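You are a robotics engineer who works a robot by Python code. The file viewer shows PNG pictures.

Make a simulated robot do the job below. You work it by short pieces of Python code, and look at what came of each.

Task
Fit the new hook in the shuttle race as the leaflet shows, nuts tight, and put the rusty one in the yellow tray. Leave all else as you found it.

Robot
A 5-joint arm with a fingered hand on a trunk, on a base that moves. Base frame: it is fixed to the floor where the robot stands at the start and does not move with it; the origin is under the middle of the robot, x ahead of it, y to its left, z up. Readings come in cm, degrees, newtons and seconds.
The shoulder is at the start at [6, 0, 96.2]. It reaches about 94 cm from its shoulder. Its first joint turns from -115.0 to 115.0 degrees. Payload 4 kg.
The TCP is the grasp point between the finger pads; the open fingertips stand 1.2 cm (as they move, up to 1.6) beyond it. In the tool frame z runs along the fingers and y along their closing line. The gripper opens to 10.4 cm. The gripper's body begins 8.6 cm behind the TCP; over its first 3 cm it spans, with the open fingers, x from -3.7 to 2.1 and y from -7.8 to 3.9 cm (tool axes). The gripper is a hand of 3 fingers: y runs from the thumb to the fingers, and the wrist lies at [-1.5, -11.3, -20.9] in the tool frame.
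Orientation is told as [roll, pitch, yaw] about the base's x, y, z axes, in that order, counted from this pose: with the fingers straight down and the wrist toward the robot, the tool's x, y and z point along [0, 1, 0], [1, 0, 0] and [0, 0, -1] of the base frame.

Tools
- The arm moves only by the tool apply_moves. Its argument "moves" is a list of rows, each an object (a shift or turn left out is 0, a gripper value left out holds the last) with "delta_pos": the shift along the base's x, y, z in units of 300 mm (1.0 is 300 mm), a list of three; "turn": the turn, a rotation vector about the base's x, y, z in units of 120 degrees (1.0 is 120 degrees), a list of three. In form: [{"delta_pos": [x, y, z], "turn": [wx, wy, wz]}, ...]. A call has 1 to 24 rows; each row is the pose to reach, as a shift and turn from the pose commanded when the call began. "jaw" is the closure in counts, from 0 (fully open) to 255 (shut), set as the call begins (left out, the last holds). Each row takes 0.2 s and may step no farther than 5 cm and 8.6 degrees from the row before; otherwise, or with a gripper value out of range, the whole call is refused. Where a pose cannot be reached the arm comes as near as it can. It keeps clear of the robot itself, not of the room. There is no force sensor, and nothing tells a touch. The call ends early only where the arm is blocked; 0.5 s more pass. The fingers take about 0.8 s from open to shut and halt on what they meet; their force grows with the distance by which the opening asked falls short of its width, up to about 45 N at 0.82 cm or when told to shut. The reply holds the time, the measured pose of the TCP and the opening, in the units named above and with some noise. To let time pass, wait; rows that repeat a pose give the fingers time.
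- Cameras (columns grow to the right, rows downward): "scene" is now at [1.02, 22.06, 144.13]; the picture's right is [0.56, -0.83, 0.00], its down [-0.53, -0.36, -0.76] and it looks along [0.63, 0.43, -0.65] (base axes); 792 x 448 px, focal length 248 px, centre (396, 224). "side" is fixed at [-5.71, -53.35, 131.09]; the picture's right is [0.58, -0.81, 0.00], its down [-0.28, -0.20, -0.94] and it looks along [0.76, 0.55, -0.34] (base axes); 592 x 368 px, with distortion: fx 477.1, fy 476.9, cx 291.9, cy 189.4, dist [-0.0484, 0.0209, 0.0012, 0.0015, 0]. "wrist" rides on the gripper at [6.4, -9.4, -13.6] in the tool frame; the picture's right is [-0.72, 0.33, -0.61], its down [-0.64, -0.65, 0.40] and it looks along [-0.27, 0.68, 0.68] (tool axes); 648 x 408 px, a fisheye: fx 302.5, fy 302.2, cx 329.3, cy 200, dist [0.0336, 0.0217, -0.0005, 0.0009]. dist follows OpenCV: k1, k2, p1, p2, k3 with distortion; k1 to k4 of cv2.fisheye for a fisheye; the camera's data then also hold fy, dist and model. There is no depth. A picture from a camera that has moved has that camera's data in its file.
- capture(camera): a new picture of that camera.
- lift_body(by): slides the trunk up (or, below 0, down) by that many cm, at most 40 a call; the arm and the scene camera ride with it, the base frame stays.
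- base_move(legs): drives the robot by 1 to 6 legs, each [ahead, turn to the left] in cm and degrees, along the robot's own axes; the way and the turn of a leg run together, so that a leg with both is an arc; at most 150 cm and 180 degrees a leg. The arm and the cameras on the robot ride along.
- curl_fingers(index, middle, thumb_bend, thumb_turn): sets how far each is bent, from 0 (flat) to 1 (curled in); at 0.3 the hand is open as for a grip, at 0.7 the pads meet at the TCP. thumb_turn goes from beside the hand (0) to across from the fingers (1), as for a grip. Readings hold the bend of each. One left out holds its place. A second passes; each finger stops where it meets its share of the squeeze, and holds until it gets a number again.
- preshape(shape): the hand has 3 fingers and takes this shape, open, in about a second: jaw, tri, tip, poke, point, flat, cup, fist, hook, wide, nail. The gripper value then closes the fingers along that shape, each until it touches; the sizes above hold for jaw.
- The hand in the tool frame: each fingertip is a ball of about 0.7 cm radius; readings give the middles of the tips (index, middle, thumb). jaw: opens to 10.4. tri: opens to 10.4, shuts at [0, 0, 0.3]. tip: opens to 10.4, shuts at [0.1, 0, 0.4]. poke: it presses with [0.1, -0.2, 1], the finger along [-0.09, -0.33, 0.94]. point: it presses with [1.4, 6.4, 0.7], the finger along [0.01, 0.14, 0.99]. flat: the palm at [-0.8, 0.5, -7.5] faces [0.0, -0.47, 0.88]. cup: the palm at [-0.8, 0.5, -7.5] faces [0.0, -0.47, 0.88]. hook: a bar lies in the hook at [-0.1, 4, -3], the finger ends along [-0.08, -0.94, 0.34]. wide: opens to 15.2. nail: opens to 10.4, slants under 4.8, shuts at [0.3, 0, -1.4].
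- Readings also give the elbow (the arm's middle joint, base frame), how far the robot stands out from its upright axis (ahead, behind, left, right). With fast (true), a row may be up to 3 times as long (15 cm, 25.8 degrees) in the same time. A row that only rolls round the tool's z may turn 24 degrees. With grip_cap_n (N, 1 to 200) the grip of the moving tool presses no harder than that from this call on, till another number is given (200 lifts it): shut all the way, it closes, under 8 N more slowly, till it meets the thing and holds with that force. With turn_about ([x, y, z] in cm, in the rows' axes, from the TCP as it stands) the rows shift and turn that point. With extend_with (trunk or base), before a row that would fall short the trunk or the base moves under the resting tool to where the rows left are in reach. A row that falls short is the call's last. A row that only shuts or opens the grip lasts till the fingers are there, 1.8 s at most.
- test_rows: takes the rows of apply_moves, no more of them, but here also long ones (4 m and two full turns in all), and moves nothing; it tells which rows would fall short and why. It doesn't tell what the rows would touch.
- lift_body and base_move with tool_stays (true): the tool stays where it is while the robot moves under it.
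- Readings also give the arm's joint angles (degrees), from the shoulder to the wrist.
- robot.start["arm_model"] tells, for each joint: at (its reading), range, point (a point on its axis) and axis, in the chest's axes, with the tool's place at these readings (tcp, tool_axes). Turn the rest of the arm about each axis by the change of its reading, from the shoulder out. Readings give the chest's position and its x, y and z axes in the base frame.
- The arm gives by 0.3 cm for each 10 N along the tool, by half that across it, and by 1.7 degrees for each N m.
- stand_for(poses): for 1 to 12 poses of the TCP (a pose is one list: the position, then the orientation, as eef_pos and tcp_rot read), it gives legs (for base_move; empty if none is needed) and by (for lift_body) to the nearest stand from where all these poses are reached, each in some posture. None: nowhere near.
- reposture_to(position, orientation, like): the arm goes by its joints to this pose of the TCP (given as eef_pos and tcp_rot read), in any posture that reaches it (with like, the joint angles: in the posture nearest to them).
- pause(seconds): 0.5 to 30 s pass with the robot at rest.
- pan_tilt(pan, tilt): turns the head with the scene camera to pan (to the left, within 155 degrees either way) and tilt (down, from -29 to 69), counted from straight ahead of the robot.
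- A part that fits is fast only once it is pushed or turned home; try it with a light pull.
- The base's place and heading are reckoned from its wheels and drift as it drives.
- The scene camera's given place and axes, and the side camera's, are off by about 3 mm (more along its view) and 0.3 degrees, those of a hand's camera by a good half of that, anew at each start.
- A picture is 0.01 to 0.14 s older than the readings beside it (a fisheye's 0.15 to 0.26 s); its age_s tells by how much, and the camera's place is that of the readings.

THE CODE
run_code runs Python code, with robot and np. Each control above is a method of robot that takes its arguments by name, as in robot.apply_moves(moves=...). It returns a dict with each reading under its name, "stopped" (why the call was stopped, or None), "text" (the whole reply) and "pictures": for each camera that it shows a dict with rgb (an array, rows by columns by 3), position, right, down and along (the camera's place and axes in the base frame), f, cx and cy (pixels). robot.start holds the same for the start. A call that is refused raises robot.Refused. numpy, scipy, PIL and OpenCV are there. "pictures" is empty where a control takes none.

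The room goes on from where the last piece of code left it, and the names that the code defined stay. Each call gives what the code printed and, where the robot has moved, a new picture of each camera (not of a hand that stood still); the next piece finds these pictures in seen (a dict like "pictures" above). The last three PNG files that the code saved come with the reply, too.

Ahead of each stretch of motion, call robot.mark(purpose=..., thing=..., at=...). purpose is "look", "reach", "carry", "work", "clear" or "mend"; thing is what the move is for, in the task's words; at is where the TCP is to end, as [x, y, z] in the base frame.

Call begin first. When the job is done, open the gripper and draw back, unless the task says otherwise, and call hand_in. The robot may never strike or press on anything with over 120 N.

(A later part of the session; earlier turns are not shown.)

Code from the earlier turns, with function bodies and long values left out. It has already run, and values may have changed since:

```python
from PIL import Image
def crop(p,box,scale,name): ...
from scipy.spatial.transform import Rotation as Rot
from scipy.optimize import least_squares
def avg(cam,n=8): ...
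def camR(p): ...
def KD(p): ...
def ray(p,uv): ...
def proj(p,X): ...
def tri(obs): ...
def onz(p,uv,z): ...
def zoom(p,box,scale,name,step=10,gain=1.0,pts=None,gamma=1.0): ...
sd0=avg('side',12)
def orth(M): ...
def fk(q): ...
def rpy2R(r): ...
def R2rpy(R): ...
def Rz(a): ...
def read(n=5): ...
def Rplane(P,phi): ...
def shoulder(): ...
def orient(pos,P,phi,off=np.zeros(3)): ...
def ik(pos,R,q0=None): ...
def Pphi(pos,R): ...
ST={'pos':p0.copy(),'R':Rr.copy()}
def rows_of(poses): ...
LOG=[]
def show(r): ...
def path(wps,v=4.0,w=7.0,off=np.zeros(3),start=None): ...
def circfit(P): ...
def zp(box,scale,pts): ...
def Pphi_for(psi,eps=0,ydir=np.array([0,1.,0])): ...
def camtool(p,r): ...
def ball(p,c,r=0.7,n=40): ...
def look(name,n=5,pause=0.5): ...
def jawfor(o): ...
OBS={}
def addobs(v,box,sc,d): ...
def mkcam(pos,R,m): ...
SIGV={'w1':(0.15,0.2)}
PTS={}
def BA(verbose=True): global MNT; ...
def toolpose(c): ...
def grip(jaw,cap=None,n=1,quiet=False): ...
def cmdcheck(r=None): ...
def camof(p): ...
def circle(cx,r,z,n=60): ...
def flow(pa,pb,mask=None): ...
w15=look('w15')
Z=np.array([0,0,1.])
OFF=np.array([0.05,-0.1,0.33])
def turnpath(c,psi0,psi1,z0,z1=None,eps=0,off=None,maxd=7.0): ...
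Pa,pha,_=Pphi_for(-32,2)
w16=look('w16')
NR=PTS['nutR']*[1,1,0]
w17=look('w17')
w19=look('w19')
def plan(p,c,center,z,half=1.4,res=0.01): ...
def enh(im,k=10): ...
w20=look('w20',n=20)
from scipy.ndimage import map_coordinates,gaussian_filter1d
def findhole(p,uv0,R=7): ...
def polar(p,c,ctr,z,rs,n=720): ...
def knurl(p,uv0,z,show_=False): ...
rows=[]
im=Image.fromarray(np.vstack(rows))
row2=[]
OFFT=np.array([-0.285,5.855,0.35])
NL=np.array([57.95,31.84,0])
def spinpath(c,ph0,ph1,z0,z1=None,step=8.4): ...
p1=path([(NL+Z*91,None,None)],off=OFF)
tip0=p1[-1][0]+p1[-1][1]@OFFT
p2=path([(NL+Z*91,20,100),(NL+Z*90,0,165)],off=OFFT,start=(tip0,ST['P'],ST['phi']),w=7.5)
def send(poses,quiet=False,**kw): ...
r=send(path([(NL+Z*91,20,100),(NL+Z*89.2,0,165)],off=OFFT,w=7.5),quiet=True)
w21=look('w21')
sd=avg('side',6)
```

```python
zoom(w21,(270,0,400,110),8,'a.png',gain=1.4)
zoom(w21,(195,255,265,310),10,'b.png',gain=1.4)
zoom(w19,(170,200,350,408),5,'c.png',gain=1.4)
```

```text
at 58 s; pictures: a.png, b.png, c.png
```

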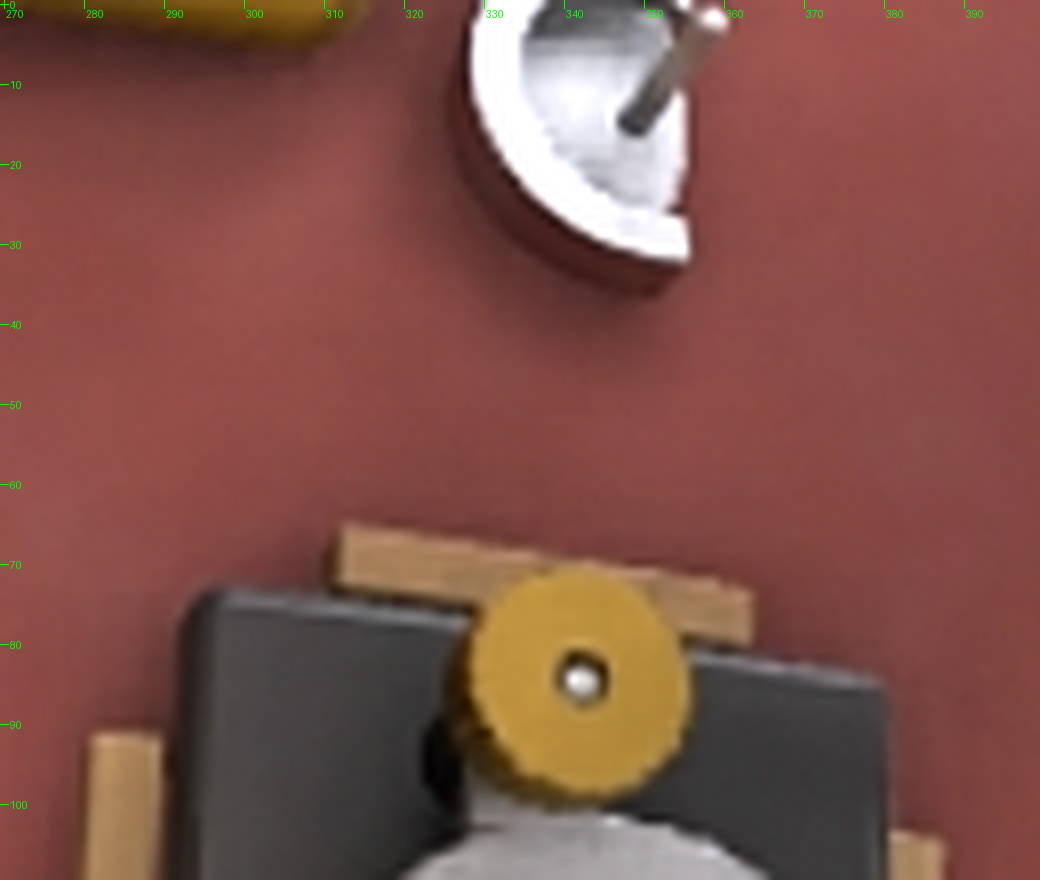

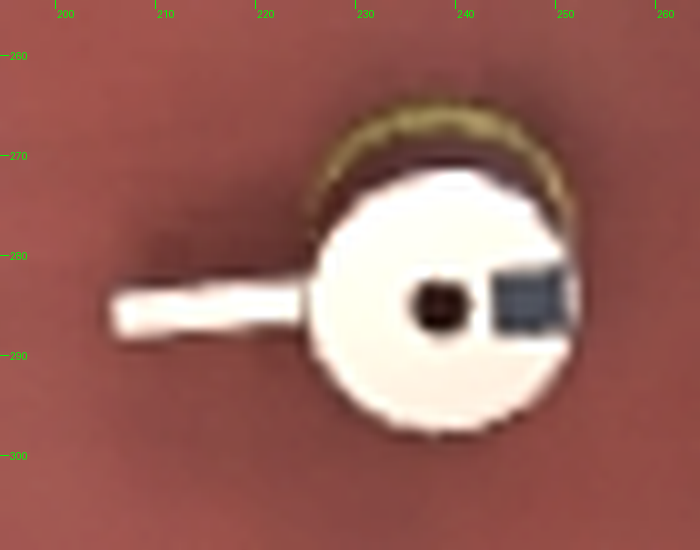

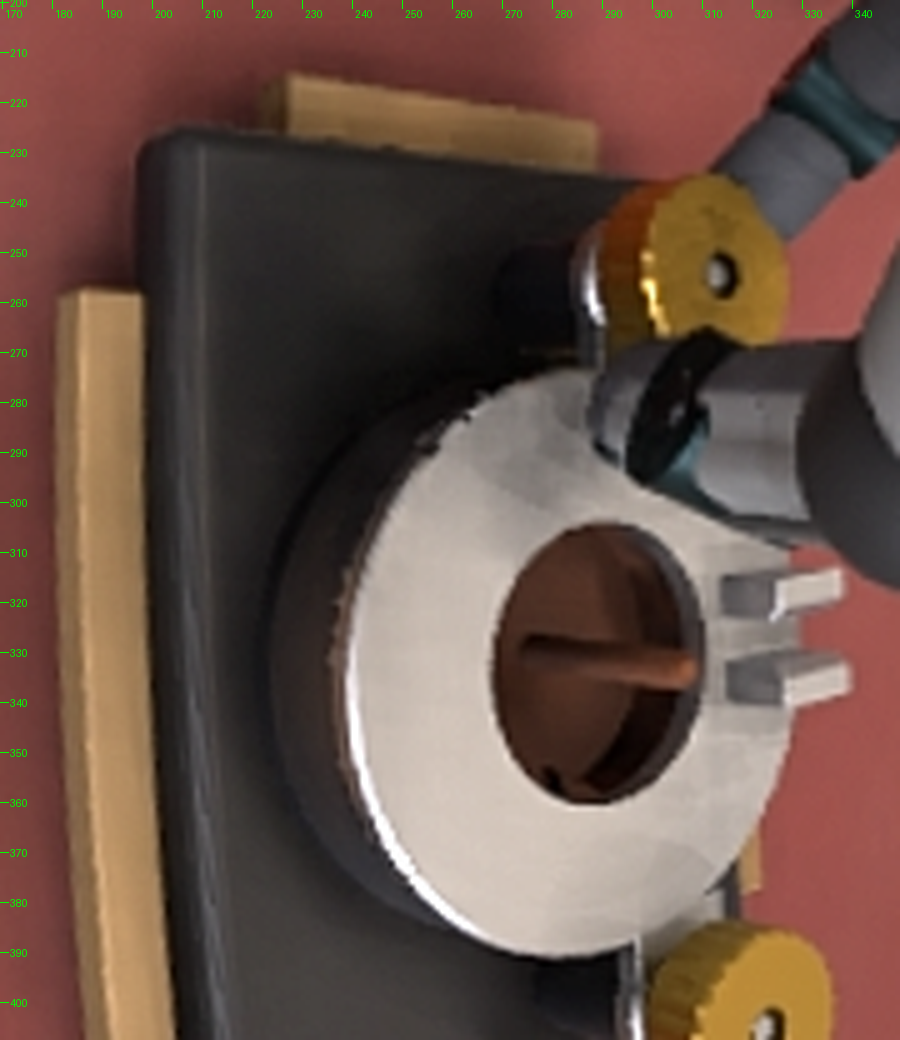

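```python
addobs('w21',(270,0),8,{'nutR2':(583,675),'cR1':(755,592),'cR2':(342,523),'cB2':(90,733),'cF2':(944,840),'hookpin':(714,18),'hkL':(689,261)})
addobs('w21',(195,255),10,{'cpark':(441,307)})
addobs('w21',(250,130),6,{'cL':(652,559),'cL2':(329,562),'cB1':(163,369),'nutL2':(531,398),'rpin':(610,64)})
addobs('w19',(170,200),5,{'cL':(288,72),'cL2':(596,123),'cF1':(80,288),'cB2':(762,888),'nutL2':(721,275),'nutR2':(768,1030),'rpin':(692,668)})
SIGV['w19']=(0.12,0.15); SIGV['w20']=(0.1,0.15); SIGV['w21']=(0.08,0.15)
OBS[('w20','nutL2')]=findhole(w20,(312.5,255)); OBS[('w20','nutR2')]=findhole(w20,(448.5,309),R=6)
addobs('w20',(285,228),12,{'cB1':(486,125)})
del OBS[('w20','cB1')]
BA()
```

```text
mount [-0.226 -0.14   0.102 -0.091  0.063 -0.06 ] sd [0.057 0.084 0.094 0.129 0.125 0.158] rms 0.5731157287659997
w1 [ 0.05  -0.183 -0.141 -0.055  0.093  0.184]
w12 [ 0.012 -0.017  0.006 -0.002  0.    -0.009]
w13 [-0.065  0.065 -0.01   0.003 -0.011 -0.03 ]
w15 [ 0.034 -0.105 -0.044 -0.031 -0.033 -0.015]
w16 [-0.001  0.06   0.043  0.032  0.001 -0.002]
w19 [ 0.137 -0.01  -0.045  0.122  0.014 -0.041]
w20 [-0.004  0.09   0.035 -0.019  0.001  0.013]
w21 [-0.001 -0.105 -0.016 -0.041 -0.017 -0.019]
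w2b [-0.072 -0.086 -0.062 -0.025  0.012 -0.003]
w3 [ 0.014 -0.056 -0.002 -0.086 -0.037 -0.013]
w4 [ 0.052  0.032  0.271 -0.095 -0.128 -0.076]
w6 [-0.009  0.062  0.007  0.057  0.007  0.02 ]
w7 [ 0.019  0.032  0.04   0.011 -0.004  0.033]
w8 [-0.003  0.065  0.054  0.008  0.021  0.018]
cB1 [62.143 31.536 83.693] [0.065 0.048 0.091]
cB2 [61.686 22.858 83.578] [0.076 0.062 0.101]
cF1 [51.986 32.138 83.592] [0.069 0.052 0.098]
cF2 [51.399 23.475 83.626] [0.076 0.065 0.102]
cL [54.709 34.743 83.656] [0.064 0.052 0.092]
cL2 [59.784 34.471 83.592] [0.062 0.049 0.092]
cR1 [53.846 20.589 83.714] [0.076 0.072 0.101]
cR2 [58.87  20.249 83.65 ] [0.078 0.072 0.101]
case [56.826 27.508 87.376] [0.081 0.051 0.099]
cpark [65.857 39.167 85.216] [0.075 0.07  0.101]
fk1 [60.023 28.142 87.199] [0.088 0.049 0.1  ]
fk2 [59.897 27.724 87.278] [0.092 0.05  0.101]
fk3 [60.02  26.924 87.137] [0.091 0.053 0.104]
hkL [54.667 16.474 83.983] [0.082 0.09  0.107]
hkR [54.364 11.858 84.06 ] [0.096 0.121 0.133]
hookpin [54.961 14.125 85.731] [0.085 0.101 0.105]
latch [56.124 27.551 87.359] [0.078 0.051 0.098]
nutL [58.012 31.858 87.53 ] [0.064 0.046 0.085]
nutL2 [57.948 31.91  87.527] [0.063 0.05  0.09 ]
nutR [57.479 23.077 87.531] [0.074 0.059 0.091]
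nutR2 [57.449 23.161 87.572] [0.069 0.067 0.093]
rpin [56.836 27.638 87.614] [0.066 0.055 0.091]
ft res [-0.114  1.044  0.337 -0.421  1.699 -0.337  0.161  0.848  0.583 -0.712 -0.122  1.52 ]
at 58 s; pictures: none, as the robot has not moved
```

```python
NL=np.array([57.95,31.92,0]); NR=np.array([57.45,23.16,0]); OFFT=np.array([-0.26,5.89,0.35])
robot.mark(purpose='work',thing='left nut',at=[61.1,35,91.7])
r=send(path([(NL+Z*87.95,0,165,0.45)],off=OFFT),quiet=True)
w22=look('w22',n=12)
r=send(spinpath(NL,165,143,87.95),quiet=True)
w23=look('w23',n=12)
def pair(ps,box,sc,name,gain=1.4,pts=None):
    ims=[]
    for i,p in enumerate(ps):
        zoom(p,box,sc,'/tmp/_t.png',gain=gain,pts=None if pts is None else pts[i]); ims.append(np.array(Image.open('/tmp/_t.png')))
    Image.fromarray(np.hstack(ims)).save(name)
pair([w22,w23],(315,165,375,225),11,'a.png',gain=1.6)
def phase(p,ctr,z,c=None):
    c=c or camof(p); best=None
    P=polar(p,c,ctr,z,np.linspace(0.8,1.35,56)); brass=(P[:12,:,0]-P[:12,:,2]).min(0)>35
    g=(P[30:44,:,0]-0.5*P[30:44,:,2]).mean(0); g=np.clip(g-gaussian_filter1d(g,12,mode='wrap'),-8,8)*(gaussian_filter1d(brass*1.,5,mode='wrap')>0.95)
    F=np.fft.rfft(g); return round(-np.degrees(np.angle(F[24]))/24%15,1),round(abs(F[24])),round(np.abs(F[[18,19,20,28,29,30]]).mean()),brass.mean().round(2)
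for p in (w20,w21,w22,w23): print(phase(p,NL,87.53,p.get('cam')))
```

```text
{'stopped': None, 'time': 59.8, 'eef_pos': [61.14, 35.12, 92.06], 'tcp_rot': [-0.1, 36.7, -132.0], 'opening': 9.56, 'bend': [0.3, 0.31, 0.34, 0.97], 'fingertips': [[0.6, 5.92, 0.3], [-1.12, 5.75, 0.43], [0.0, -5.97, 0.11]], 'joint angles': [-33.0, 43.7, 0.0, 56.6, 0.0, 80.1, 164.9], 'chest position': [-0.16, -0.14, 96.21]}
 err pos [-0.012  0.037  0.286] rot [-0.172  0.257  0.094]
 cam in cmd tool [  6.44   -9.736 -13.723]
{'stopped': None, 'time': 63.1, 'eef_pos': [59.78, 35.99, 92.11], 'tcp_rot': [0.0, 37.1, -109.9], 'opening': 9.64, 'bend': [0.3, 0.31, 0.34, 0.97], 'fingertips': [[0.6, 5.92, 0.3], [-1.12, 5.75, 0.43], [0.0, -5.97, 0.11]], 'joint angles': [-33.0, 42.2, 0.0, 59.0, 0.0, 78.8, 142.9], 'chest position': [-0.15, -0.12, 96.21]}
 err pos [ 0.054 -0.066  0.336] rot [ 0.092 -0.037  0.02 ]
 cam in cmd tool [  6.417  -9.756 -13.834]
(np.float64(7.5), 1335, 253, np.float64(1.0))
(np.float64(8.5), 282, 73, np.float64(0.42))
(np.float64(3.2), 16, 13, np.float64(0.22))
(np.float64(5.2), 15, 21, np.float64(0.21))
at 65 s; pictures: scene, wrist, side, _t.png, a.png
```

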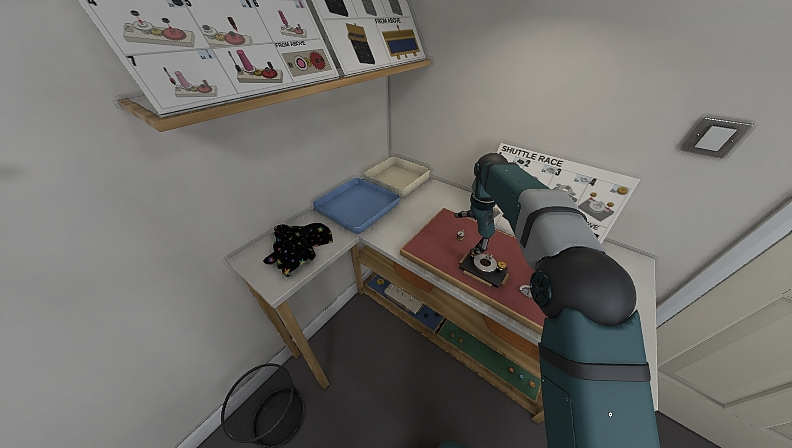

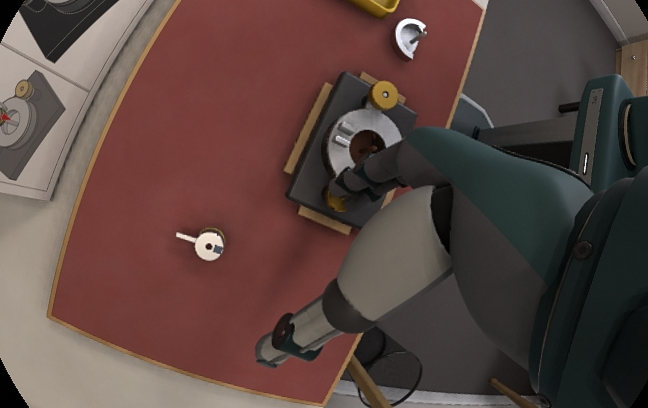

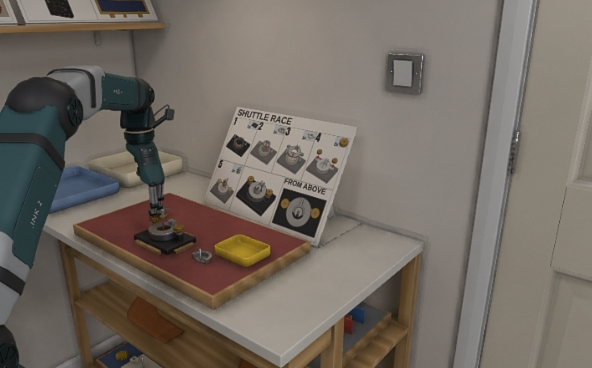

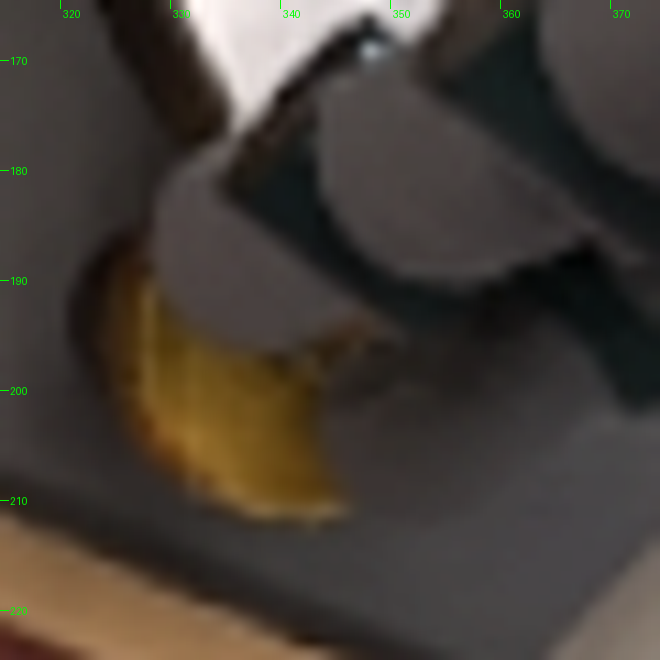

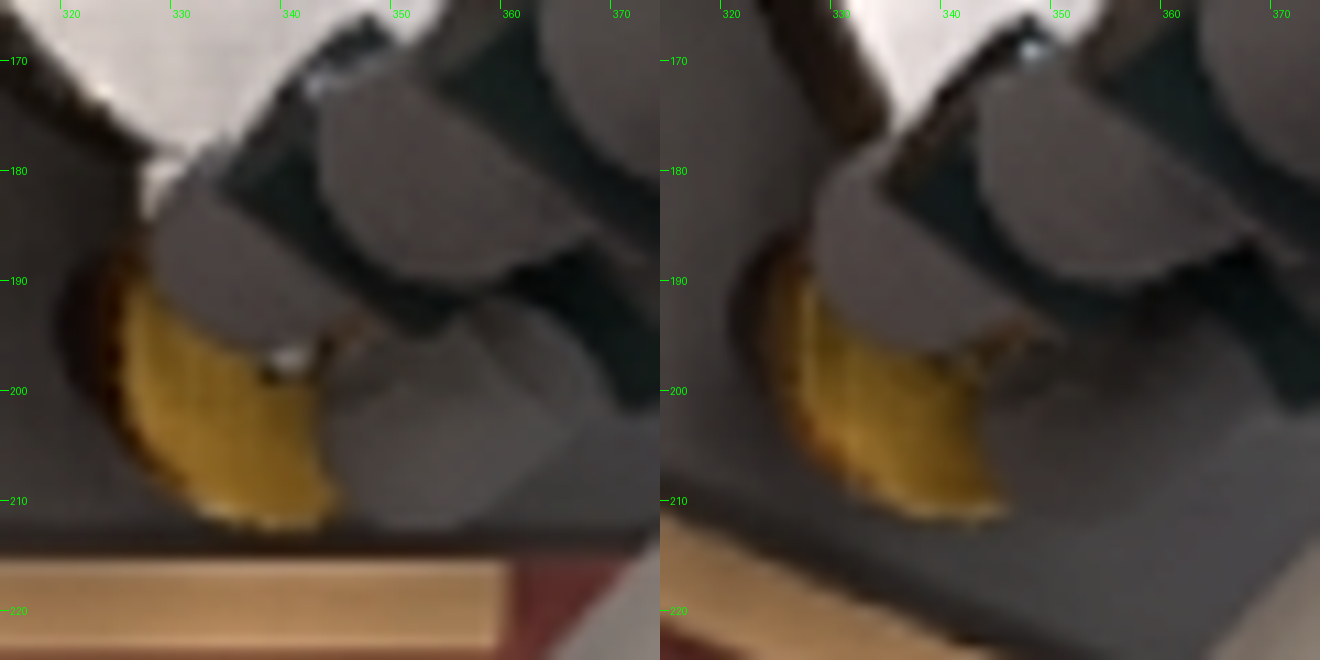

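```python
r=send(spinpath(NL,143,-157.5,87.95,88.02))
for l in LOG[-2:]: print(l['eef_pos'],l['fingertips'])
r=send(path([(NL+Z*89.7,0,None,0.9)],off=OFFT),quiet=True)
w24=look('w24',n=6)
zoom(w24,(280,130,400,250),8,'a.png',gain=1.5)
sd=avg('side',8); zoom(sd,(135,195,195,255),14,'b.png',gain=1.6)
print(phase(w24,NL,87.6))
```

```text
{'stopped': None, 'time': 74.6, 'eef_pos': [62.61, 32.59, 92.14], 'tcp_rot': [0.1, 37.0, -170.4], 'opening': 9.63, 'bend': [0.3, 0.3, 0.34, 0.97], 'fingertips': [[0.6, 5.92, 0.3], [-1.15, 5.89, 0.43], [0.0, -5.97, 0.11]], 'joint angles': [-32.3, 45.9, 0.0, 52.4, 0.0, 81.7, -157.4], 'chest position': [0.04, -0.02, 96.16]}
 err pos [0.188 0.159 0.296] rot [-0.082 -0.016 -0.297]
[55.23, 28.5, 92.07] [[0.6, 5.92, 0.3], [-1.08, 6.03, 0.39], [0.0, -5.97, 0.11]]
[62.61, 32.59, 92.14] [[0.6, 5.92, 0.3], [-1.15, 5.89, 0.43], [0.0, -5.97, 0.11]]
{'stopped': None, 'time': 76.0, 'eef_pos': [62.6, 32.56, 93.48], 'tcp_rot': [0.1, 37.0, -170.4], 'opening': 9.64, 'bend': [0.3, 0.3, 0.35, 0.97], 'fingertips': [[0.6, 5.92, 0.3], [-1.05, 5.94, 0.35], [0.0, -5.97, 0.11]], 'joint angles': [-32.4, 45.7, 0.0, 50.6, 0.0, 83.7, -157.4], 'chest position': [0.05, 0.01, 96.16]}
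 err pos [ 0.178  0.129 -0.044] rot [-0.082 -0.016 -0.297]
 cam in cmd tool [  6.278  -9.569 -13.322]
(np.float64(8.6), 76, 77, np.float64(0.48))
at 78 s; pictures: scene, wrist, side, a.png, b.png
```

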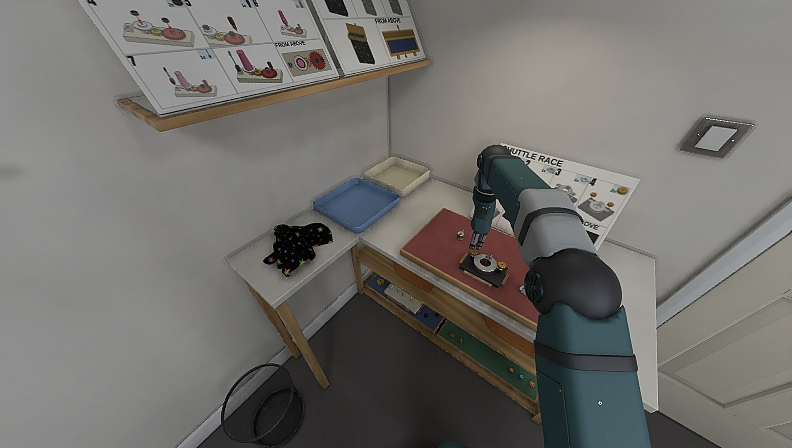

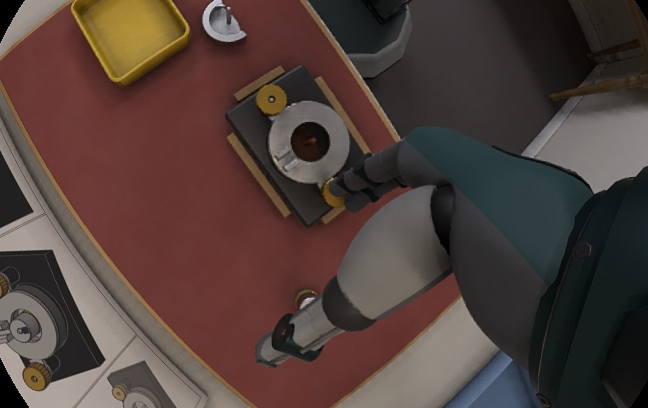

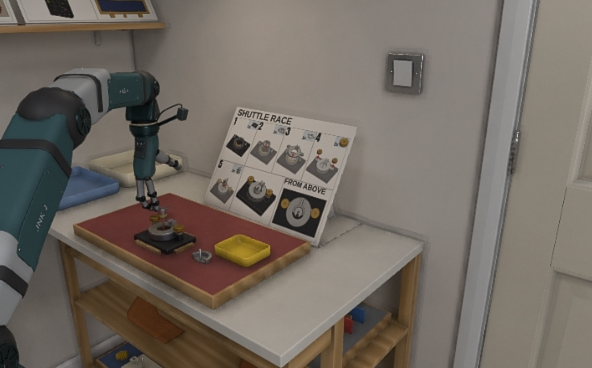

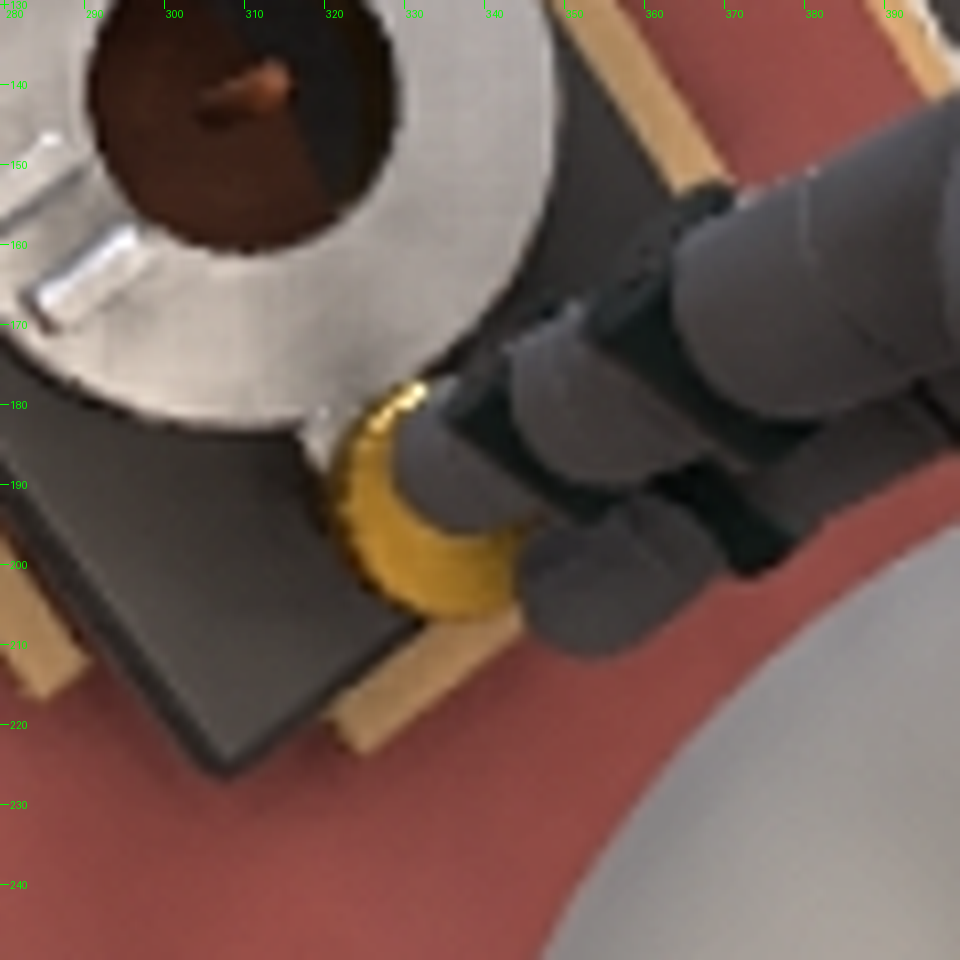

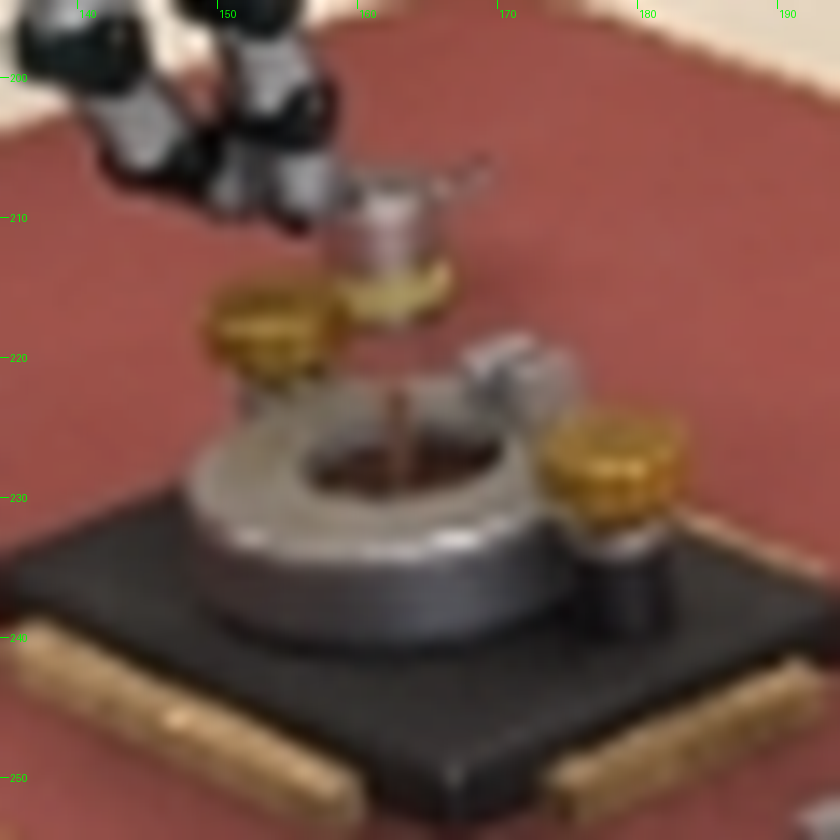

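```python
for l in LOG[-6:]: print(l['time'],l['chest position'],l['robot x, y, heading'],l['chest axes'],l['trunk travel left (down, up)'])
def brass(p,box):
    a=p['rgb'][box[1]:box[3],box[0]:box[2]].astype(float); y=(a[...,1]-a[...,2])/(a.sum(2)/3+10); return y
def reg(pa,pb,box,f=brass):
    A=f(pa,box); pad=4; B=f(pb,(box[0]-pad,box[1]-pad,box[2]+pad,box[3]+pad)); V,U=np.mgrid[:A.shape[0],:A.shape[1]]
    r=least_squares(lambda x:(x[2]*map_coordinates(B,[V+pad+x[1],U+pad+x[0]],order=3)+x[3]-A).ravel(),[0,0,1,0],loss='soft_l1',f_scale=0.05*np.ptp(A)); return r.x[:2]
gray=lambda p,b:p['rgb'][b[1]:b[3],b[0]:b[2]].astype(float).mean(2)
def nutrise(sd):
    l=reg(sd0,sd,(147,212,159,224)); r_=reg(sd0,sd,(171,222,186,234)); g=reg(sd0,sd,(147,226,172,242),gray); k=reg(sd0,sd,(212,230,272,268))
    print('L',l,'R',r_,'race',g,'tray',k)
sd=avg('side',20); nutrise(sd)
print('px per cm up',proj(sd0,NL+Z*88.5)-proj(sd0,NL+Z*87.5),'per x',proj(sd0,NL+Z*87.5+[1,0,0])-proj(sd0,NL+Z*87.5),'per y',proj(sd0,NL+Z*87.5+[0,1,0])-proj(sd0,NL+Z*87.5))
pair([sd0,sd],(143,207,188,243),14,'a.png',gain=1.6)
```

```text
55.7 [-0.13, -0.11, 96.2] [0.05, -0.16, 0.1] [[1.0, 0.0, 0.0], [0.0, 1.0, -0.0001], [0.0, 0.0001, 1.0]] [-47.5, 51.5]
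59.3 [-0.17, -0.14, 96.21] [0.05, -0.16, 0.1] [[1.0, -0.0002, 0.0004], [0.0002, 1.0, 0.0003], [-0.0004, -0.0003, 1.0]] [-47.5, 51.5]
62.5 [-0.14, -0.13, 96.2] [0.05, -0.16, 0.1] [[1.0, 0.0001, 0.0002], [-0.0001, 1.0, 0.0001], [-0.0002, -0.0001, 1.0]] [-47.5, 51.5]
71.0 [-0.09, -0.02, 96.22] [0.05, -0.16, 0.1] [[1.0, 0.0, 0.001], [0.0, 1.0, 0.0001], [-0.001, -0.0001, 1.0]] [-47.5, 51.5]
74.6 [0.04, -0.02, 96.16] [0.05, -0.16, 0.1] [[1.0, 0.0001, 0.0001], [-0.0001, 1.0, 0.0002], [-0.0001, -0.0002, 1.0]] [-47.5, 51.5]
75.5 [0.06, 0.01, 96.16] [0.04, -0.16, 0.1] [[1.0, 0.0002, -0.0001], [-0.0002, 1.0, -0.0002], [0.0001, 0.0002, 1.0]] [-47.5, 51.5]
L [-0.469 -0.015] R [-0.312  0.025] race [-0.384  0.101] tray [-0.057 -0.06 ]
px per cm up [-0.428 -3.976] per x [ 3.416 -1.371] per y [-2.771 -0.991]
at 82 s; pictures: _t.png, a.png
```

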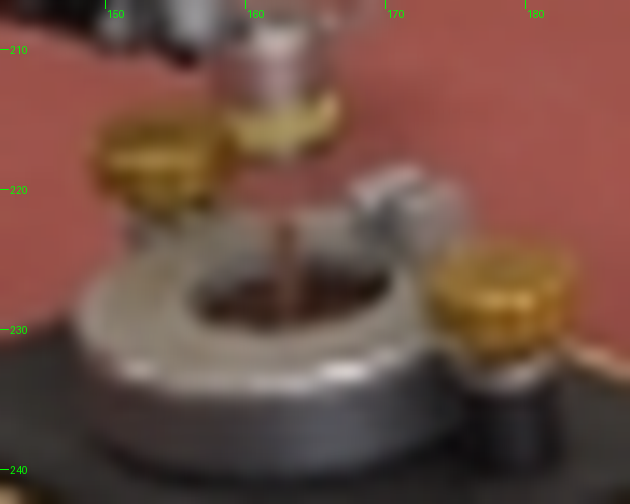

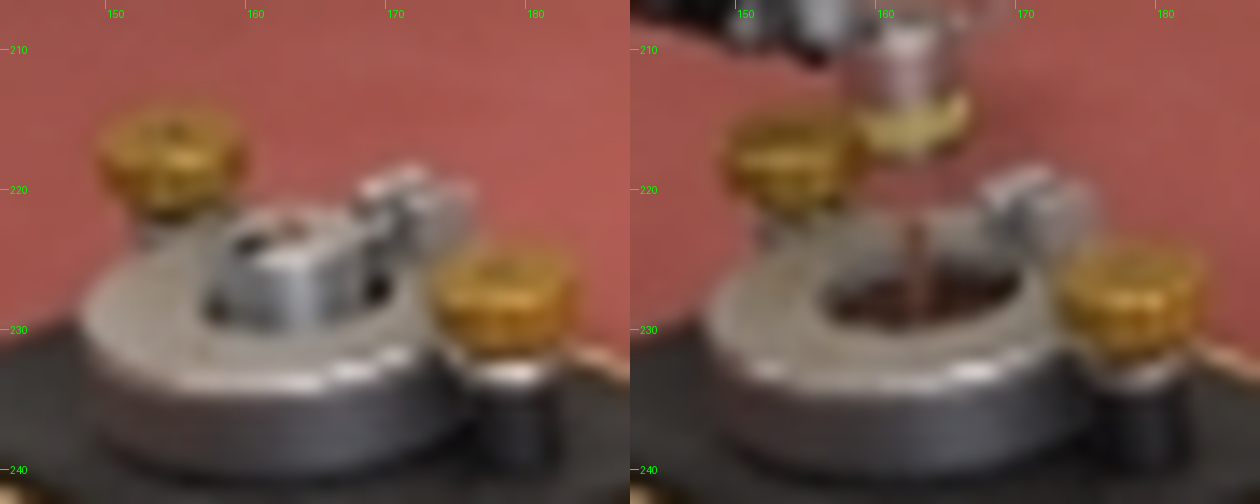

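```python
robot.mark(purpose='reach',thing='left nut',at=[58.0,31.8,87.4])
r=send(path([(NL+Z*91,15,-80),(NL+[2,1,0]+Z*91,34,0)],off=OFFT,w=8),quiet=True)
r=robot.preshape(shape='tip')
r=send(path([(NL+Z*89.5,Pa,pha,2)],off=OFF,w=7),jaw=jawfor(3.4),quiet=True)
w25=look('w25',n=6)
zoom(w25,(235,160,465,408),4.5,'a.png',gain=1.3)
```

```text
{'stopped': None, 'time': 90.7, 'eef_pos': [58.14, 31.74, 89.71], 'tcp_rot': [26.8, 2.1, -3.9], 'opening': 3.19, 'bend': [0.56, 0.93, 0.58, 1.0], 'fingertips': [[-0.09, 2.35, 0.47], [-0.87, -0.4, -4.75], [-0.02, -2.51, 0.32]], 'joint angles': [-28.1, 21.1, 0.0, 106.0, 0.0, 10.3, 41.6], 'chest position': [0.05, -0.0, 96.16]}
 err pos [ 0.094  0.02  -0.058] rot [-0.009  0.101 -0.036]
 cam in cmd tool [  6.599  -9.132 -13.586]
at 91 s; pictures: scene, wrist, side, a.png
```

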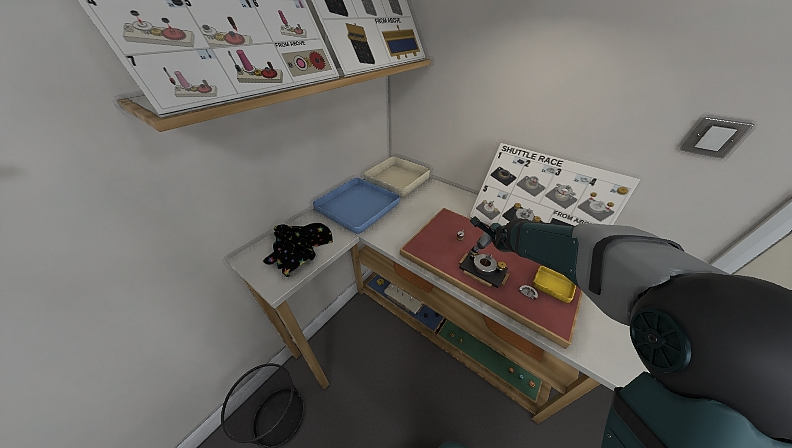

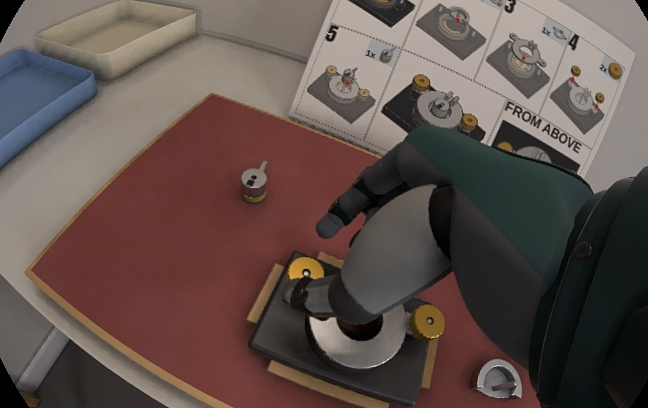

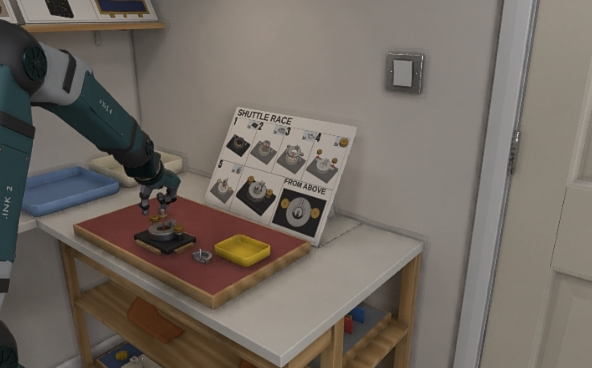

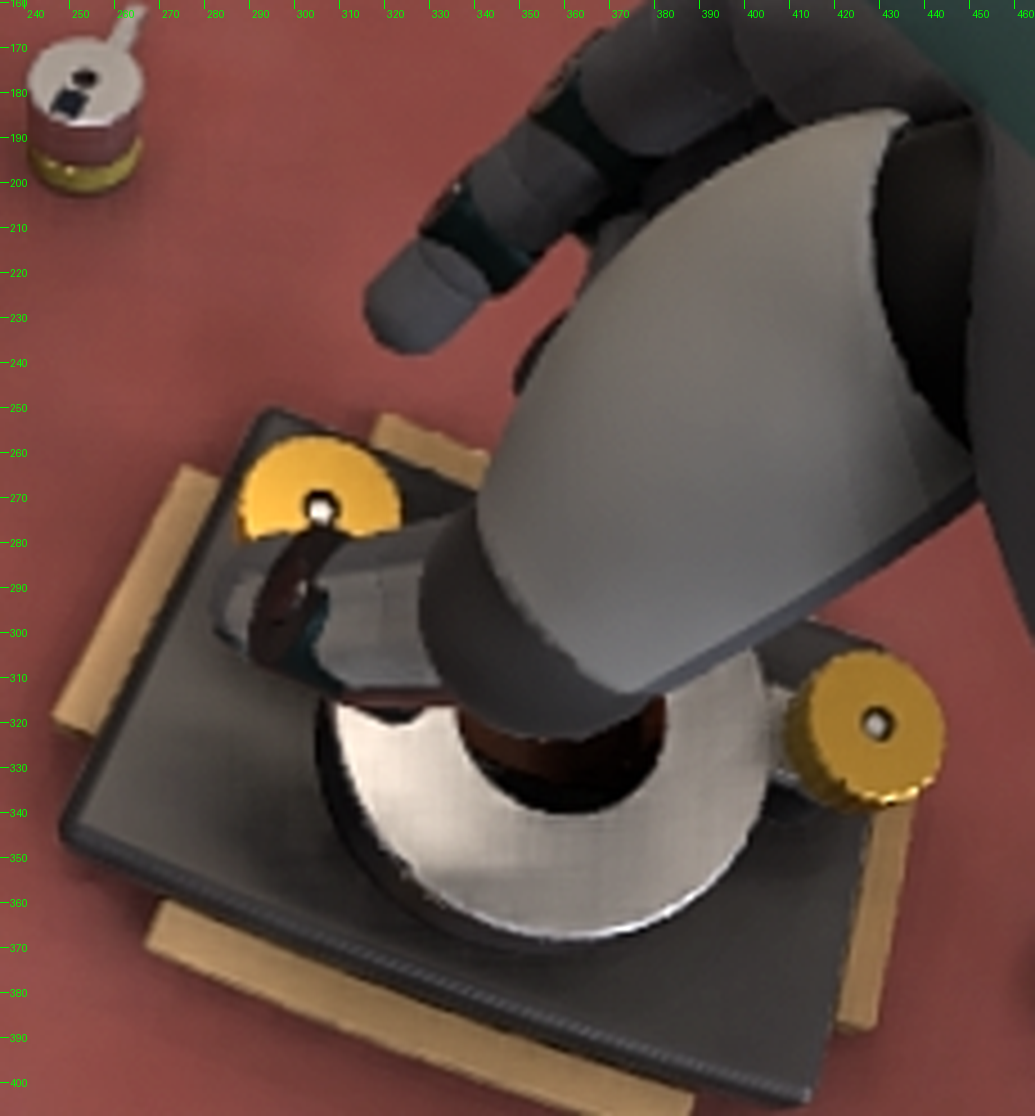

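```python
def pnp(p,obs,sig=(0.2,0.2),verbose=True):
    "true hand pose from known points; obs: {name or tuple: uv}"
    X=np.array([PTS[k] if isinstance(k,str) else k for k in obs]); uv=np.array(list(obs.values()))
    cam=lambda x:mkcam(p['cmd'][0]+x[:3],Rot.from_rotvec(np.radians(x[3:])).as_matrix()@p['cmd'][1],MNT)
    r=least_squares(lambda x:np.r_[(proj(cam(x),X)-uv).ravel()/0.4,x[:3]/sig[0],x[3:]/sig[1]],np.zeros(6),loss='soft_l1'); p['cam']=cam(r.x); p['dx']=r.x
    if verbose: print('pnp',r.x,'rms',np.sqrt(np.mean(r.fun[:-6]**2))*0.4)
    return p['cam']
def Zo(box,sc,d): return {k:zp(box,sc,v) for k,v in d.items()}
c=pnp(w25,Zo((235,160),4.5,{'cpark':(85,78),'cL':(52,717),'cL2':(184,464),'cB1':(386,413),'cF1':(144,944),'cR1':(876,1028)}))
uv=findhole(w25,(306,273)); print(onz(c,uv,87.55),onz(c,findhole(w25,(429.5,320.5),6),87.55))
r=send(path([(NL+Z*87.15,Pa,pha,0.8)],off=OFF),quiet=True)
w26=look('w26',n=8)
for p in (w17,w20,w26):
    c=camof(p); ctr=onz(c,findhole(p,(312.5,255)),87.55); print(ctr,phase(p,ctr,87.55))
pair([w17,w20,w26],(288,232,336,280),9,'a.png',gain=1.2)
```

```text
pnp [ 0.067 -0.004  0.004 -0.015  0.014 -0.063] rms 0.324251542143921
[57.64  31.835 87.55 ] [57.436 23.201 87.55 ]
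{'stopped': None, 'time': 92.1, 'eef_pos': [58.12, 31.79, 87.24], 'tcp_rot': [26.8, 2.1, -3.8], 'opening': 3.19, 'bend': [0.56, 0.93, 0.58, 1.0], 'fingertips': [[-0.09, 2.35, 0.47], [-0.87, -0.4, -4.75], [-0.02, -2.51, 0.32]], 'joint angles': [-28.2, 23.3, 0.0, 107.1, 0.0, 6.9, 41.6], 'chest position': [0.05, -0.0, 96.16]}
 err pos [ 0.074  0.07  -0.178] rot [-0.009  0.101  0.064]
 cam in cmd tool [  6.67   -9.188 -13.425]
[57.969 31.838 87.55 ] (np.float64(12.5), 1230, 361, np.float64(1.0))
[57.921 31.813 87.55 ] (np.float64(7.3), 1401, 248, np.float64(1.0))
[57.879 31.881 87.55 ] (np.float64(10.9), 1411, 331, np.float64(1.0))
at 92 s; pictures: scene, wrist, side, _t.png, a.png
```

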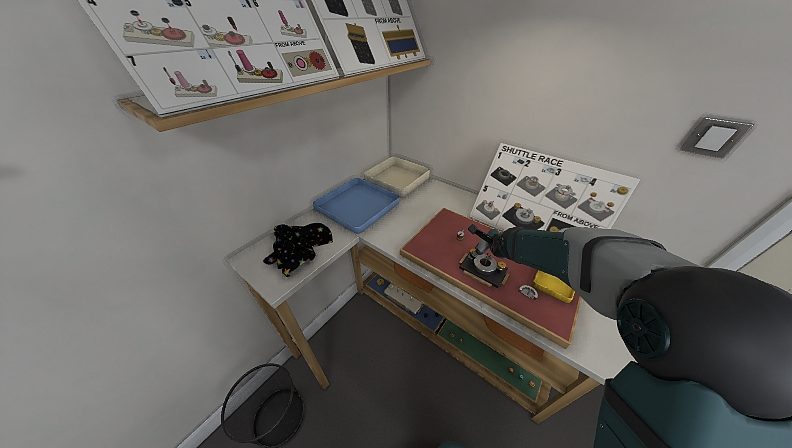

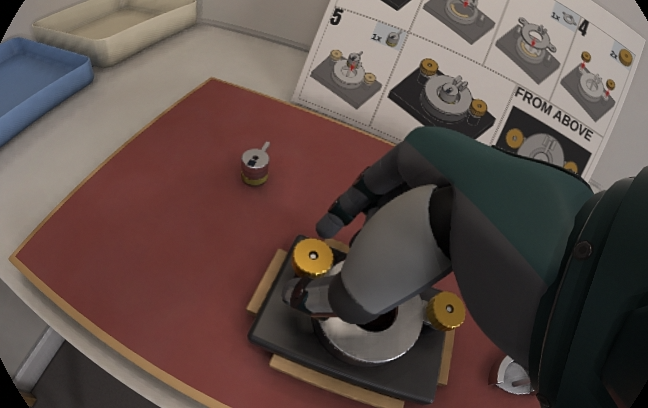

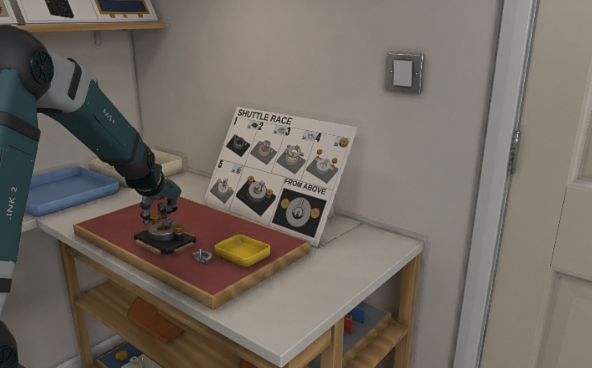

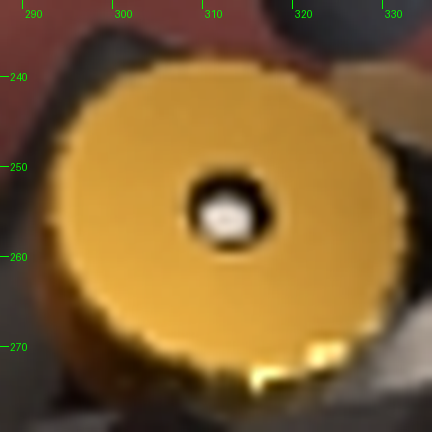

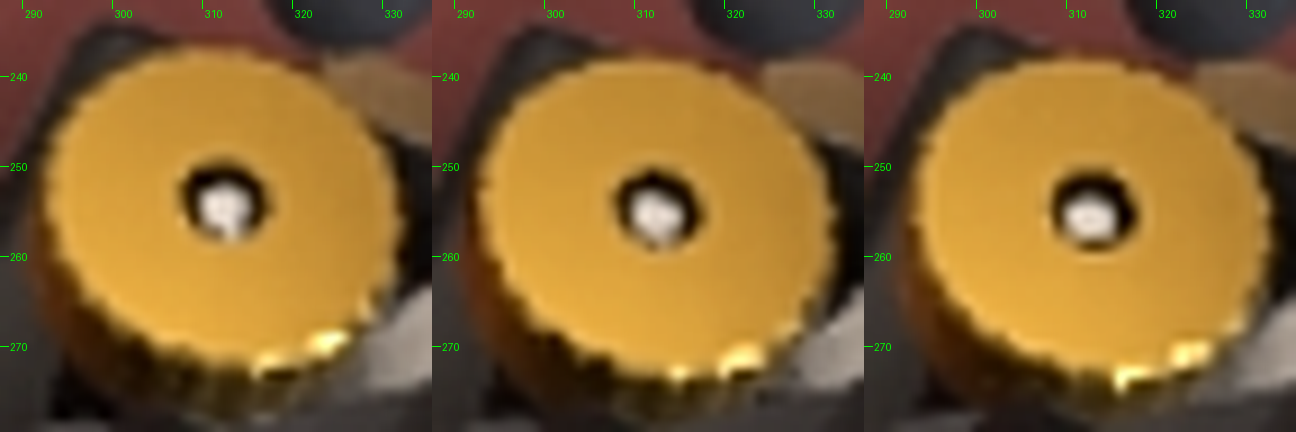

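```python
robot.mark(purpose='work',thing='left nut',at=[58.0,31.8,87.9])
r=grip(255,12,quiet=True)
w27=look('w27',n=3)
r=send(path([(NL+Z*87.55,Pa,pha,0.2)],off=OFF),quiet=True)
w28=look('w28',n=3)
pair([w27,w28],(275,222,350,300),8,'a.png',gain=1.2)
sd=avg('side',6); zoom(sd,(135,195,195,255),14,'b.png',gain=1.6)
```

```text
{'stopped': None, 'time': 93.7, 'eef_pos': [58.09, 31.75, 87.23], 'tcp_rot': [26.8, 2.1, -3.8], 'opening': 1.92, 'bend': [0.63, 0.97, 0.62, 1.0], 'fingertips': [[0.01, 1.6, 0.38], [-0.91, -0.3, -5.39], [-0.03, -1.87, 0.32]], 'joint angles': [-28.1, 23.2, 0.0, 107.2, 0.0, 6.8, 41.6], 'chest position': [0.06, 0.01, 96.16]}
 err pos [ 0.044  0.03  -0.188] rot [-0.009  0.101  0.064]
 cam in cmd tool [  6.637  -9.215 -13.429]
{'stopped': None, 'time': 95.1, 'eef_pos': [58.22, 31.82, 87.65], 'tcp_rot': [26.8, 2.2, -3.9], 'opening': 1.78, 'bend': [0.63, 1.0, 0.62, 1.0], 'fingertips': [[0.01, 1.6, 0.38], [-0.94, -0.2, -5.74], [-0.06, -1.85, 0.25]], 'joint angles': [-28.2, 22.9, 0.0, 107.1, 0.0, 7.3, 41.6], 'chest position': [0.08, 0.01, 96.16]}
 err pos [ 0.174  0.1   -0.168] rot [-0.002  0.201 -0.036]
 cam in cmd tool [  6.562  -9.079 -13.417]
at 95 s; pictures: scene, wrist, side, _t.png, a.png, b.png
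```

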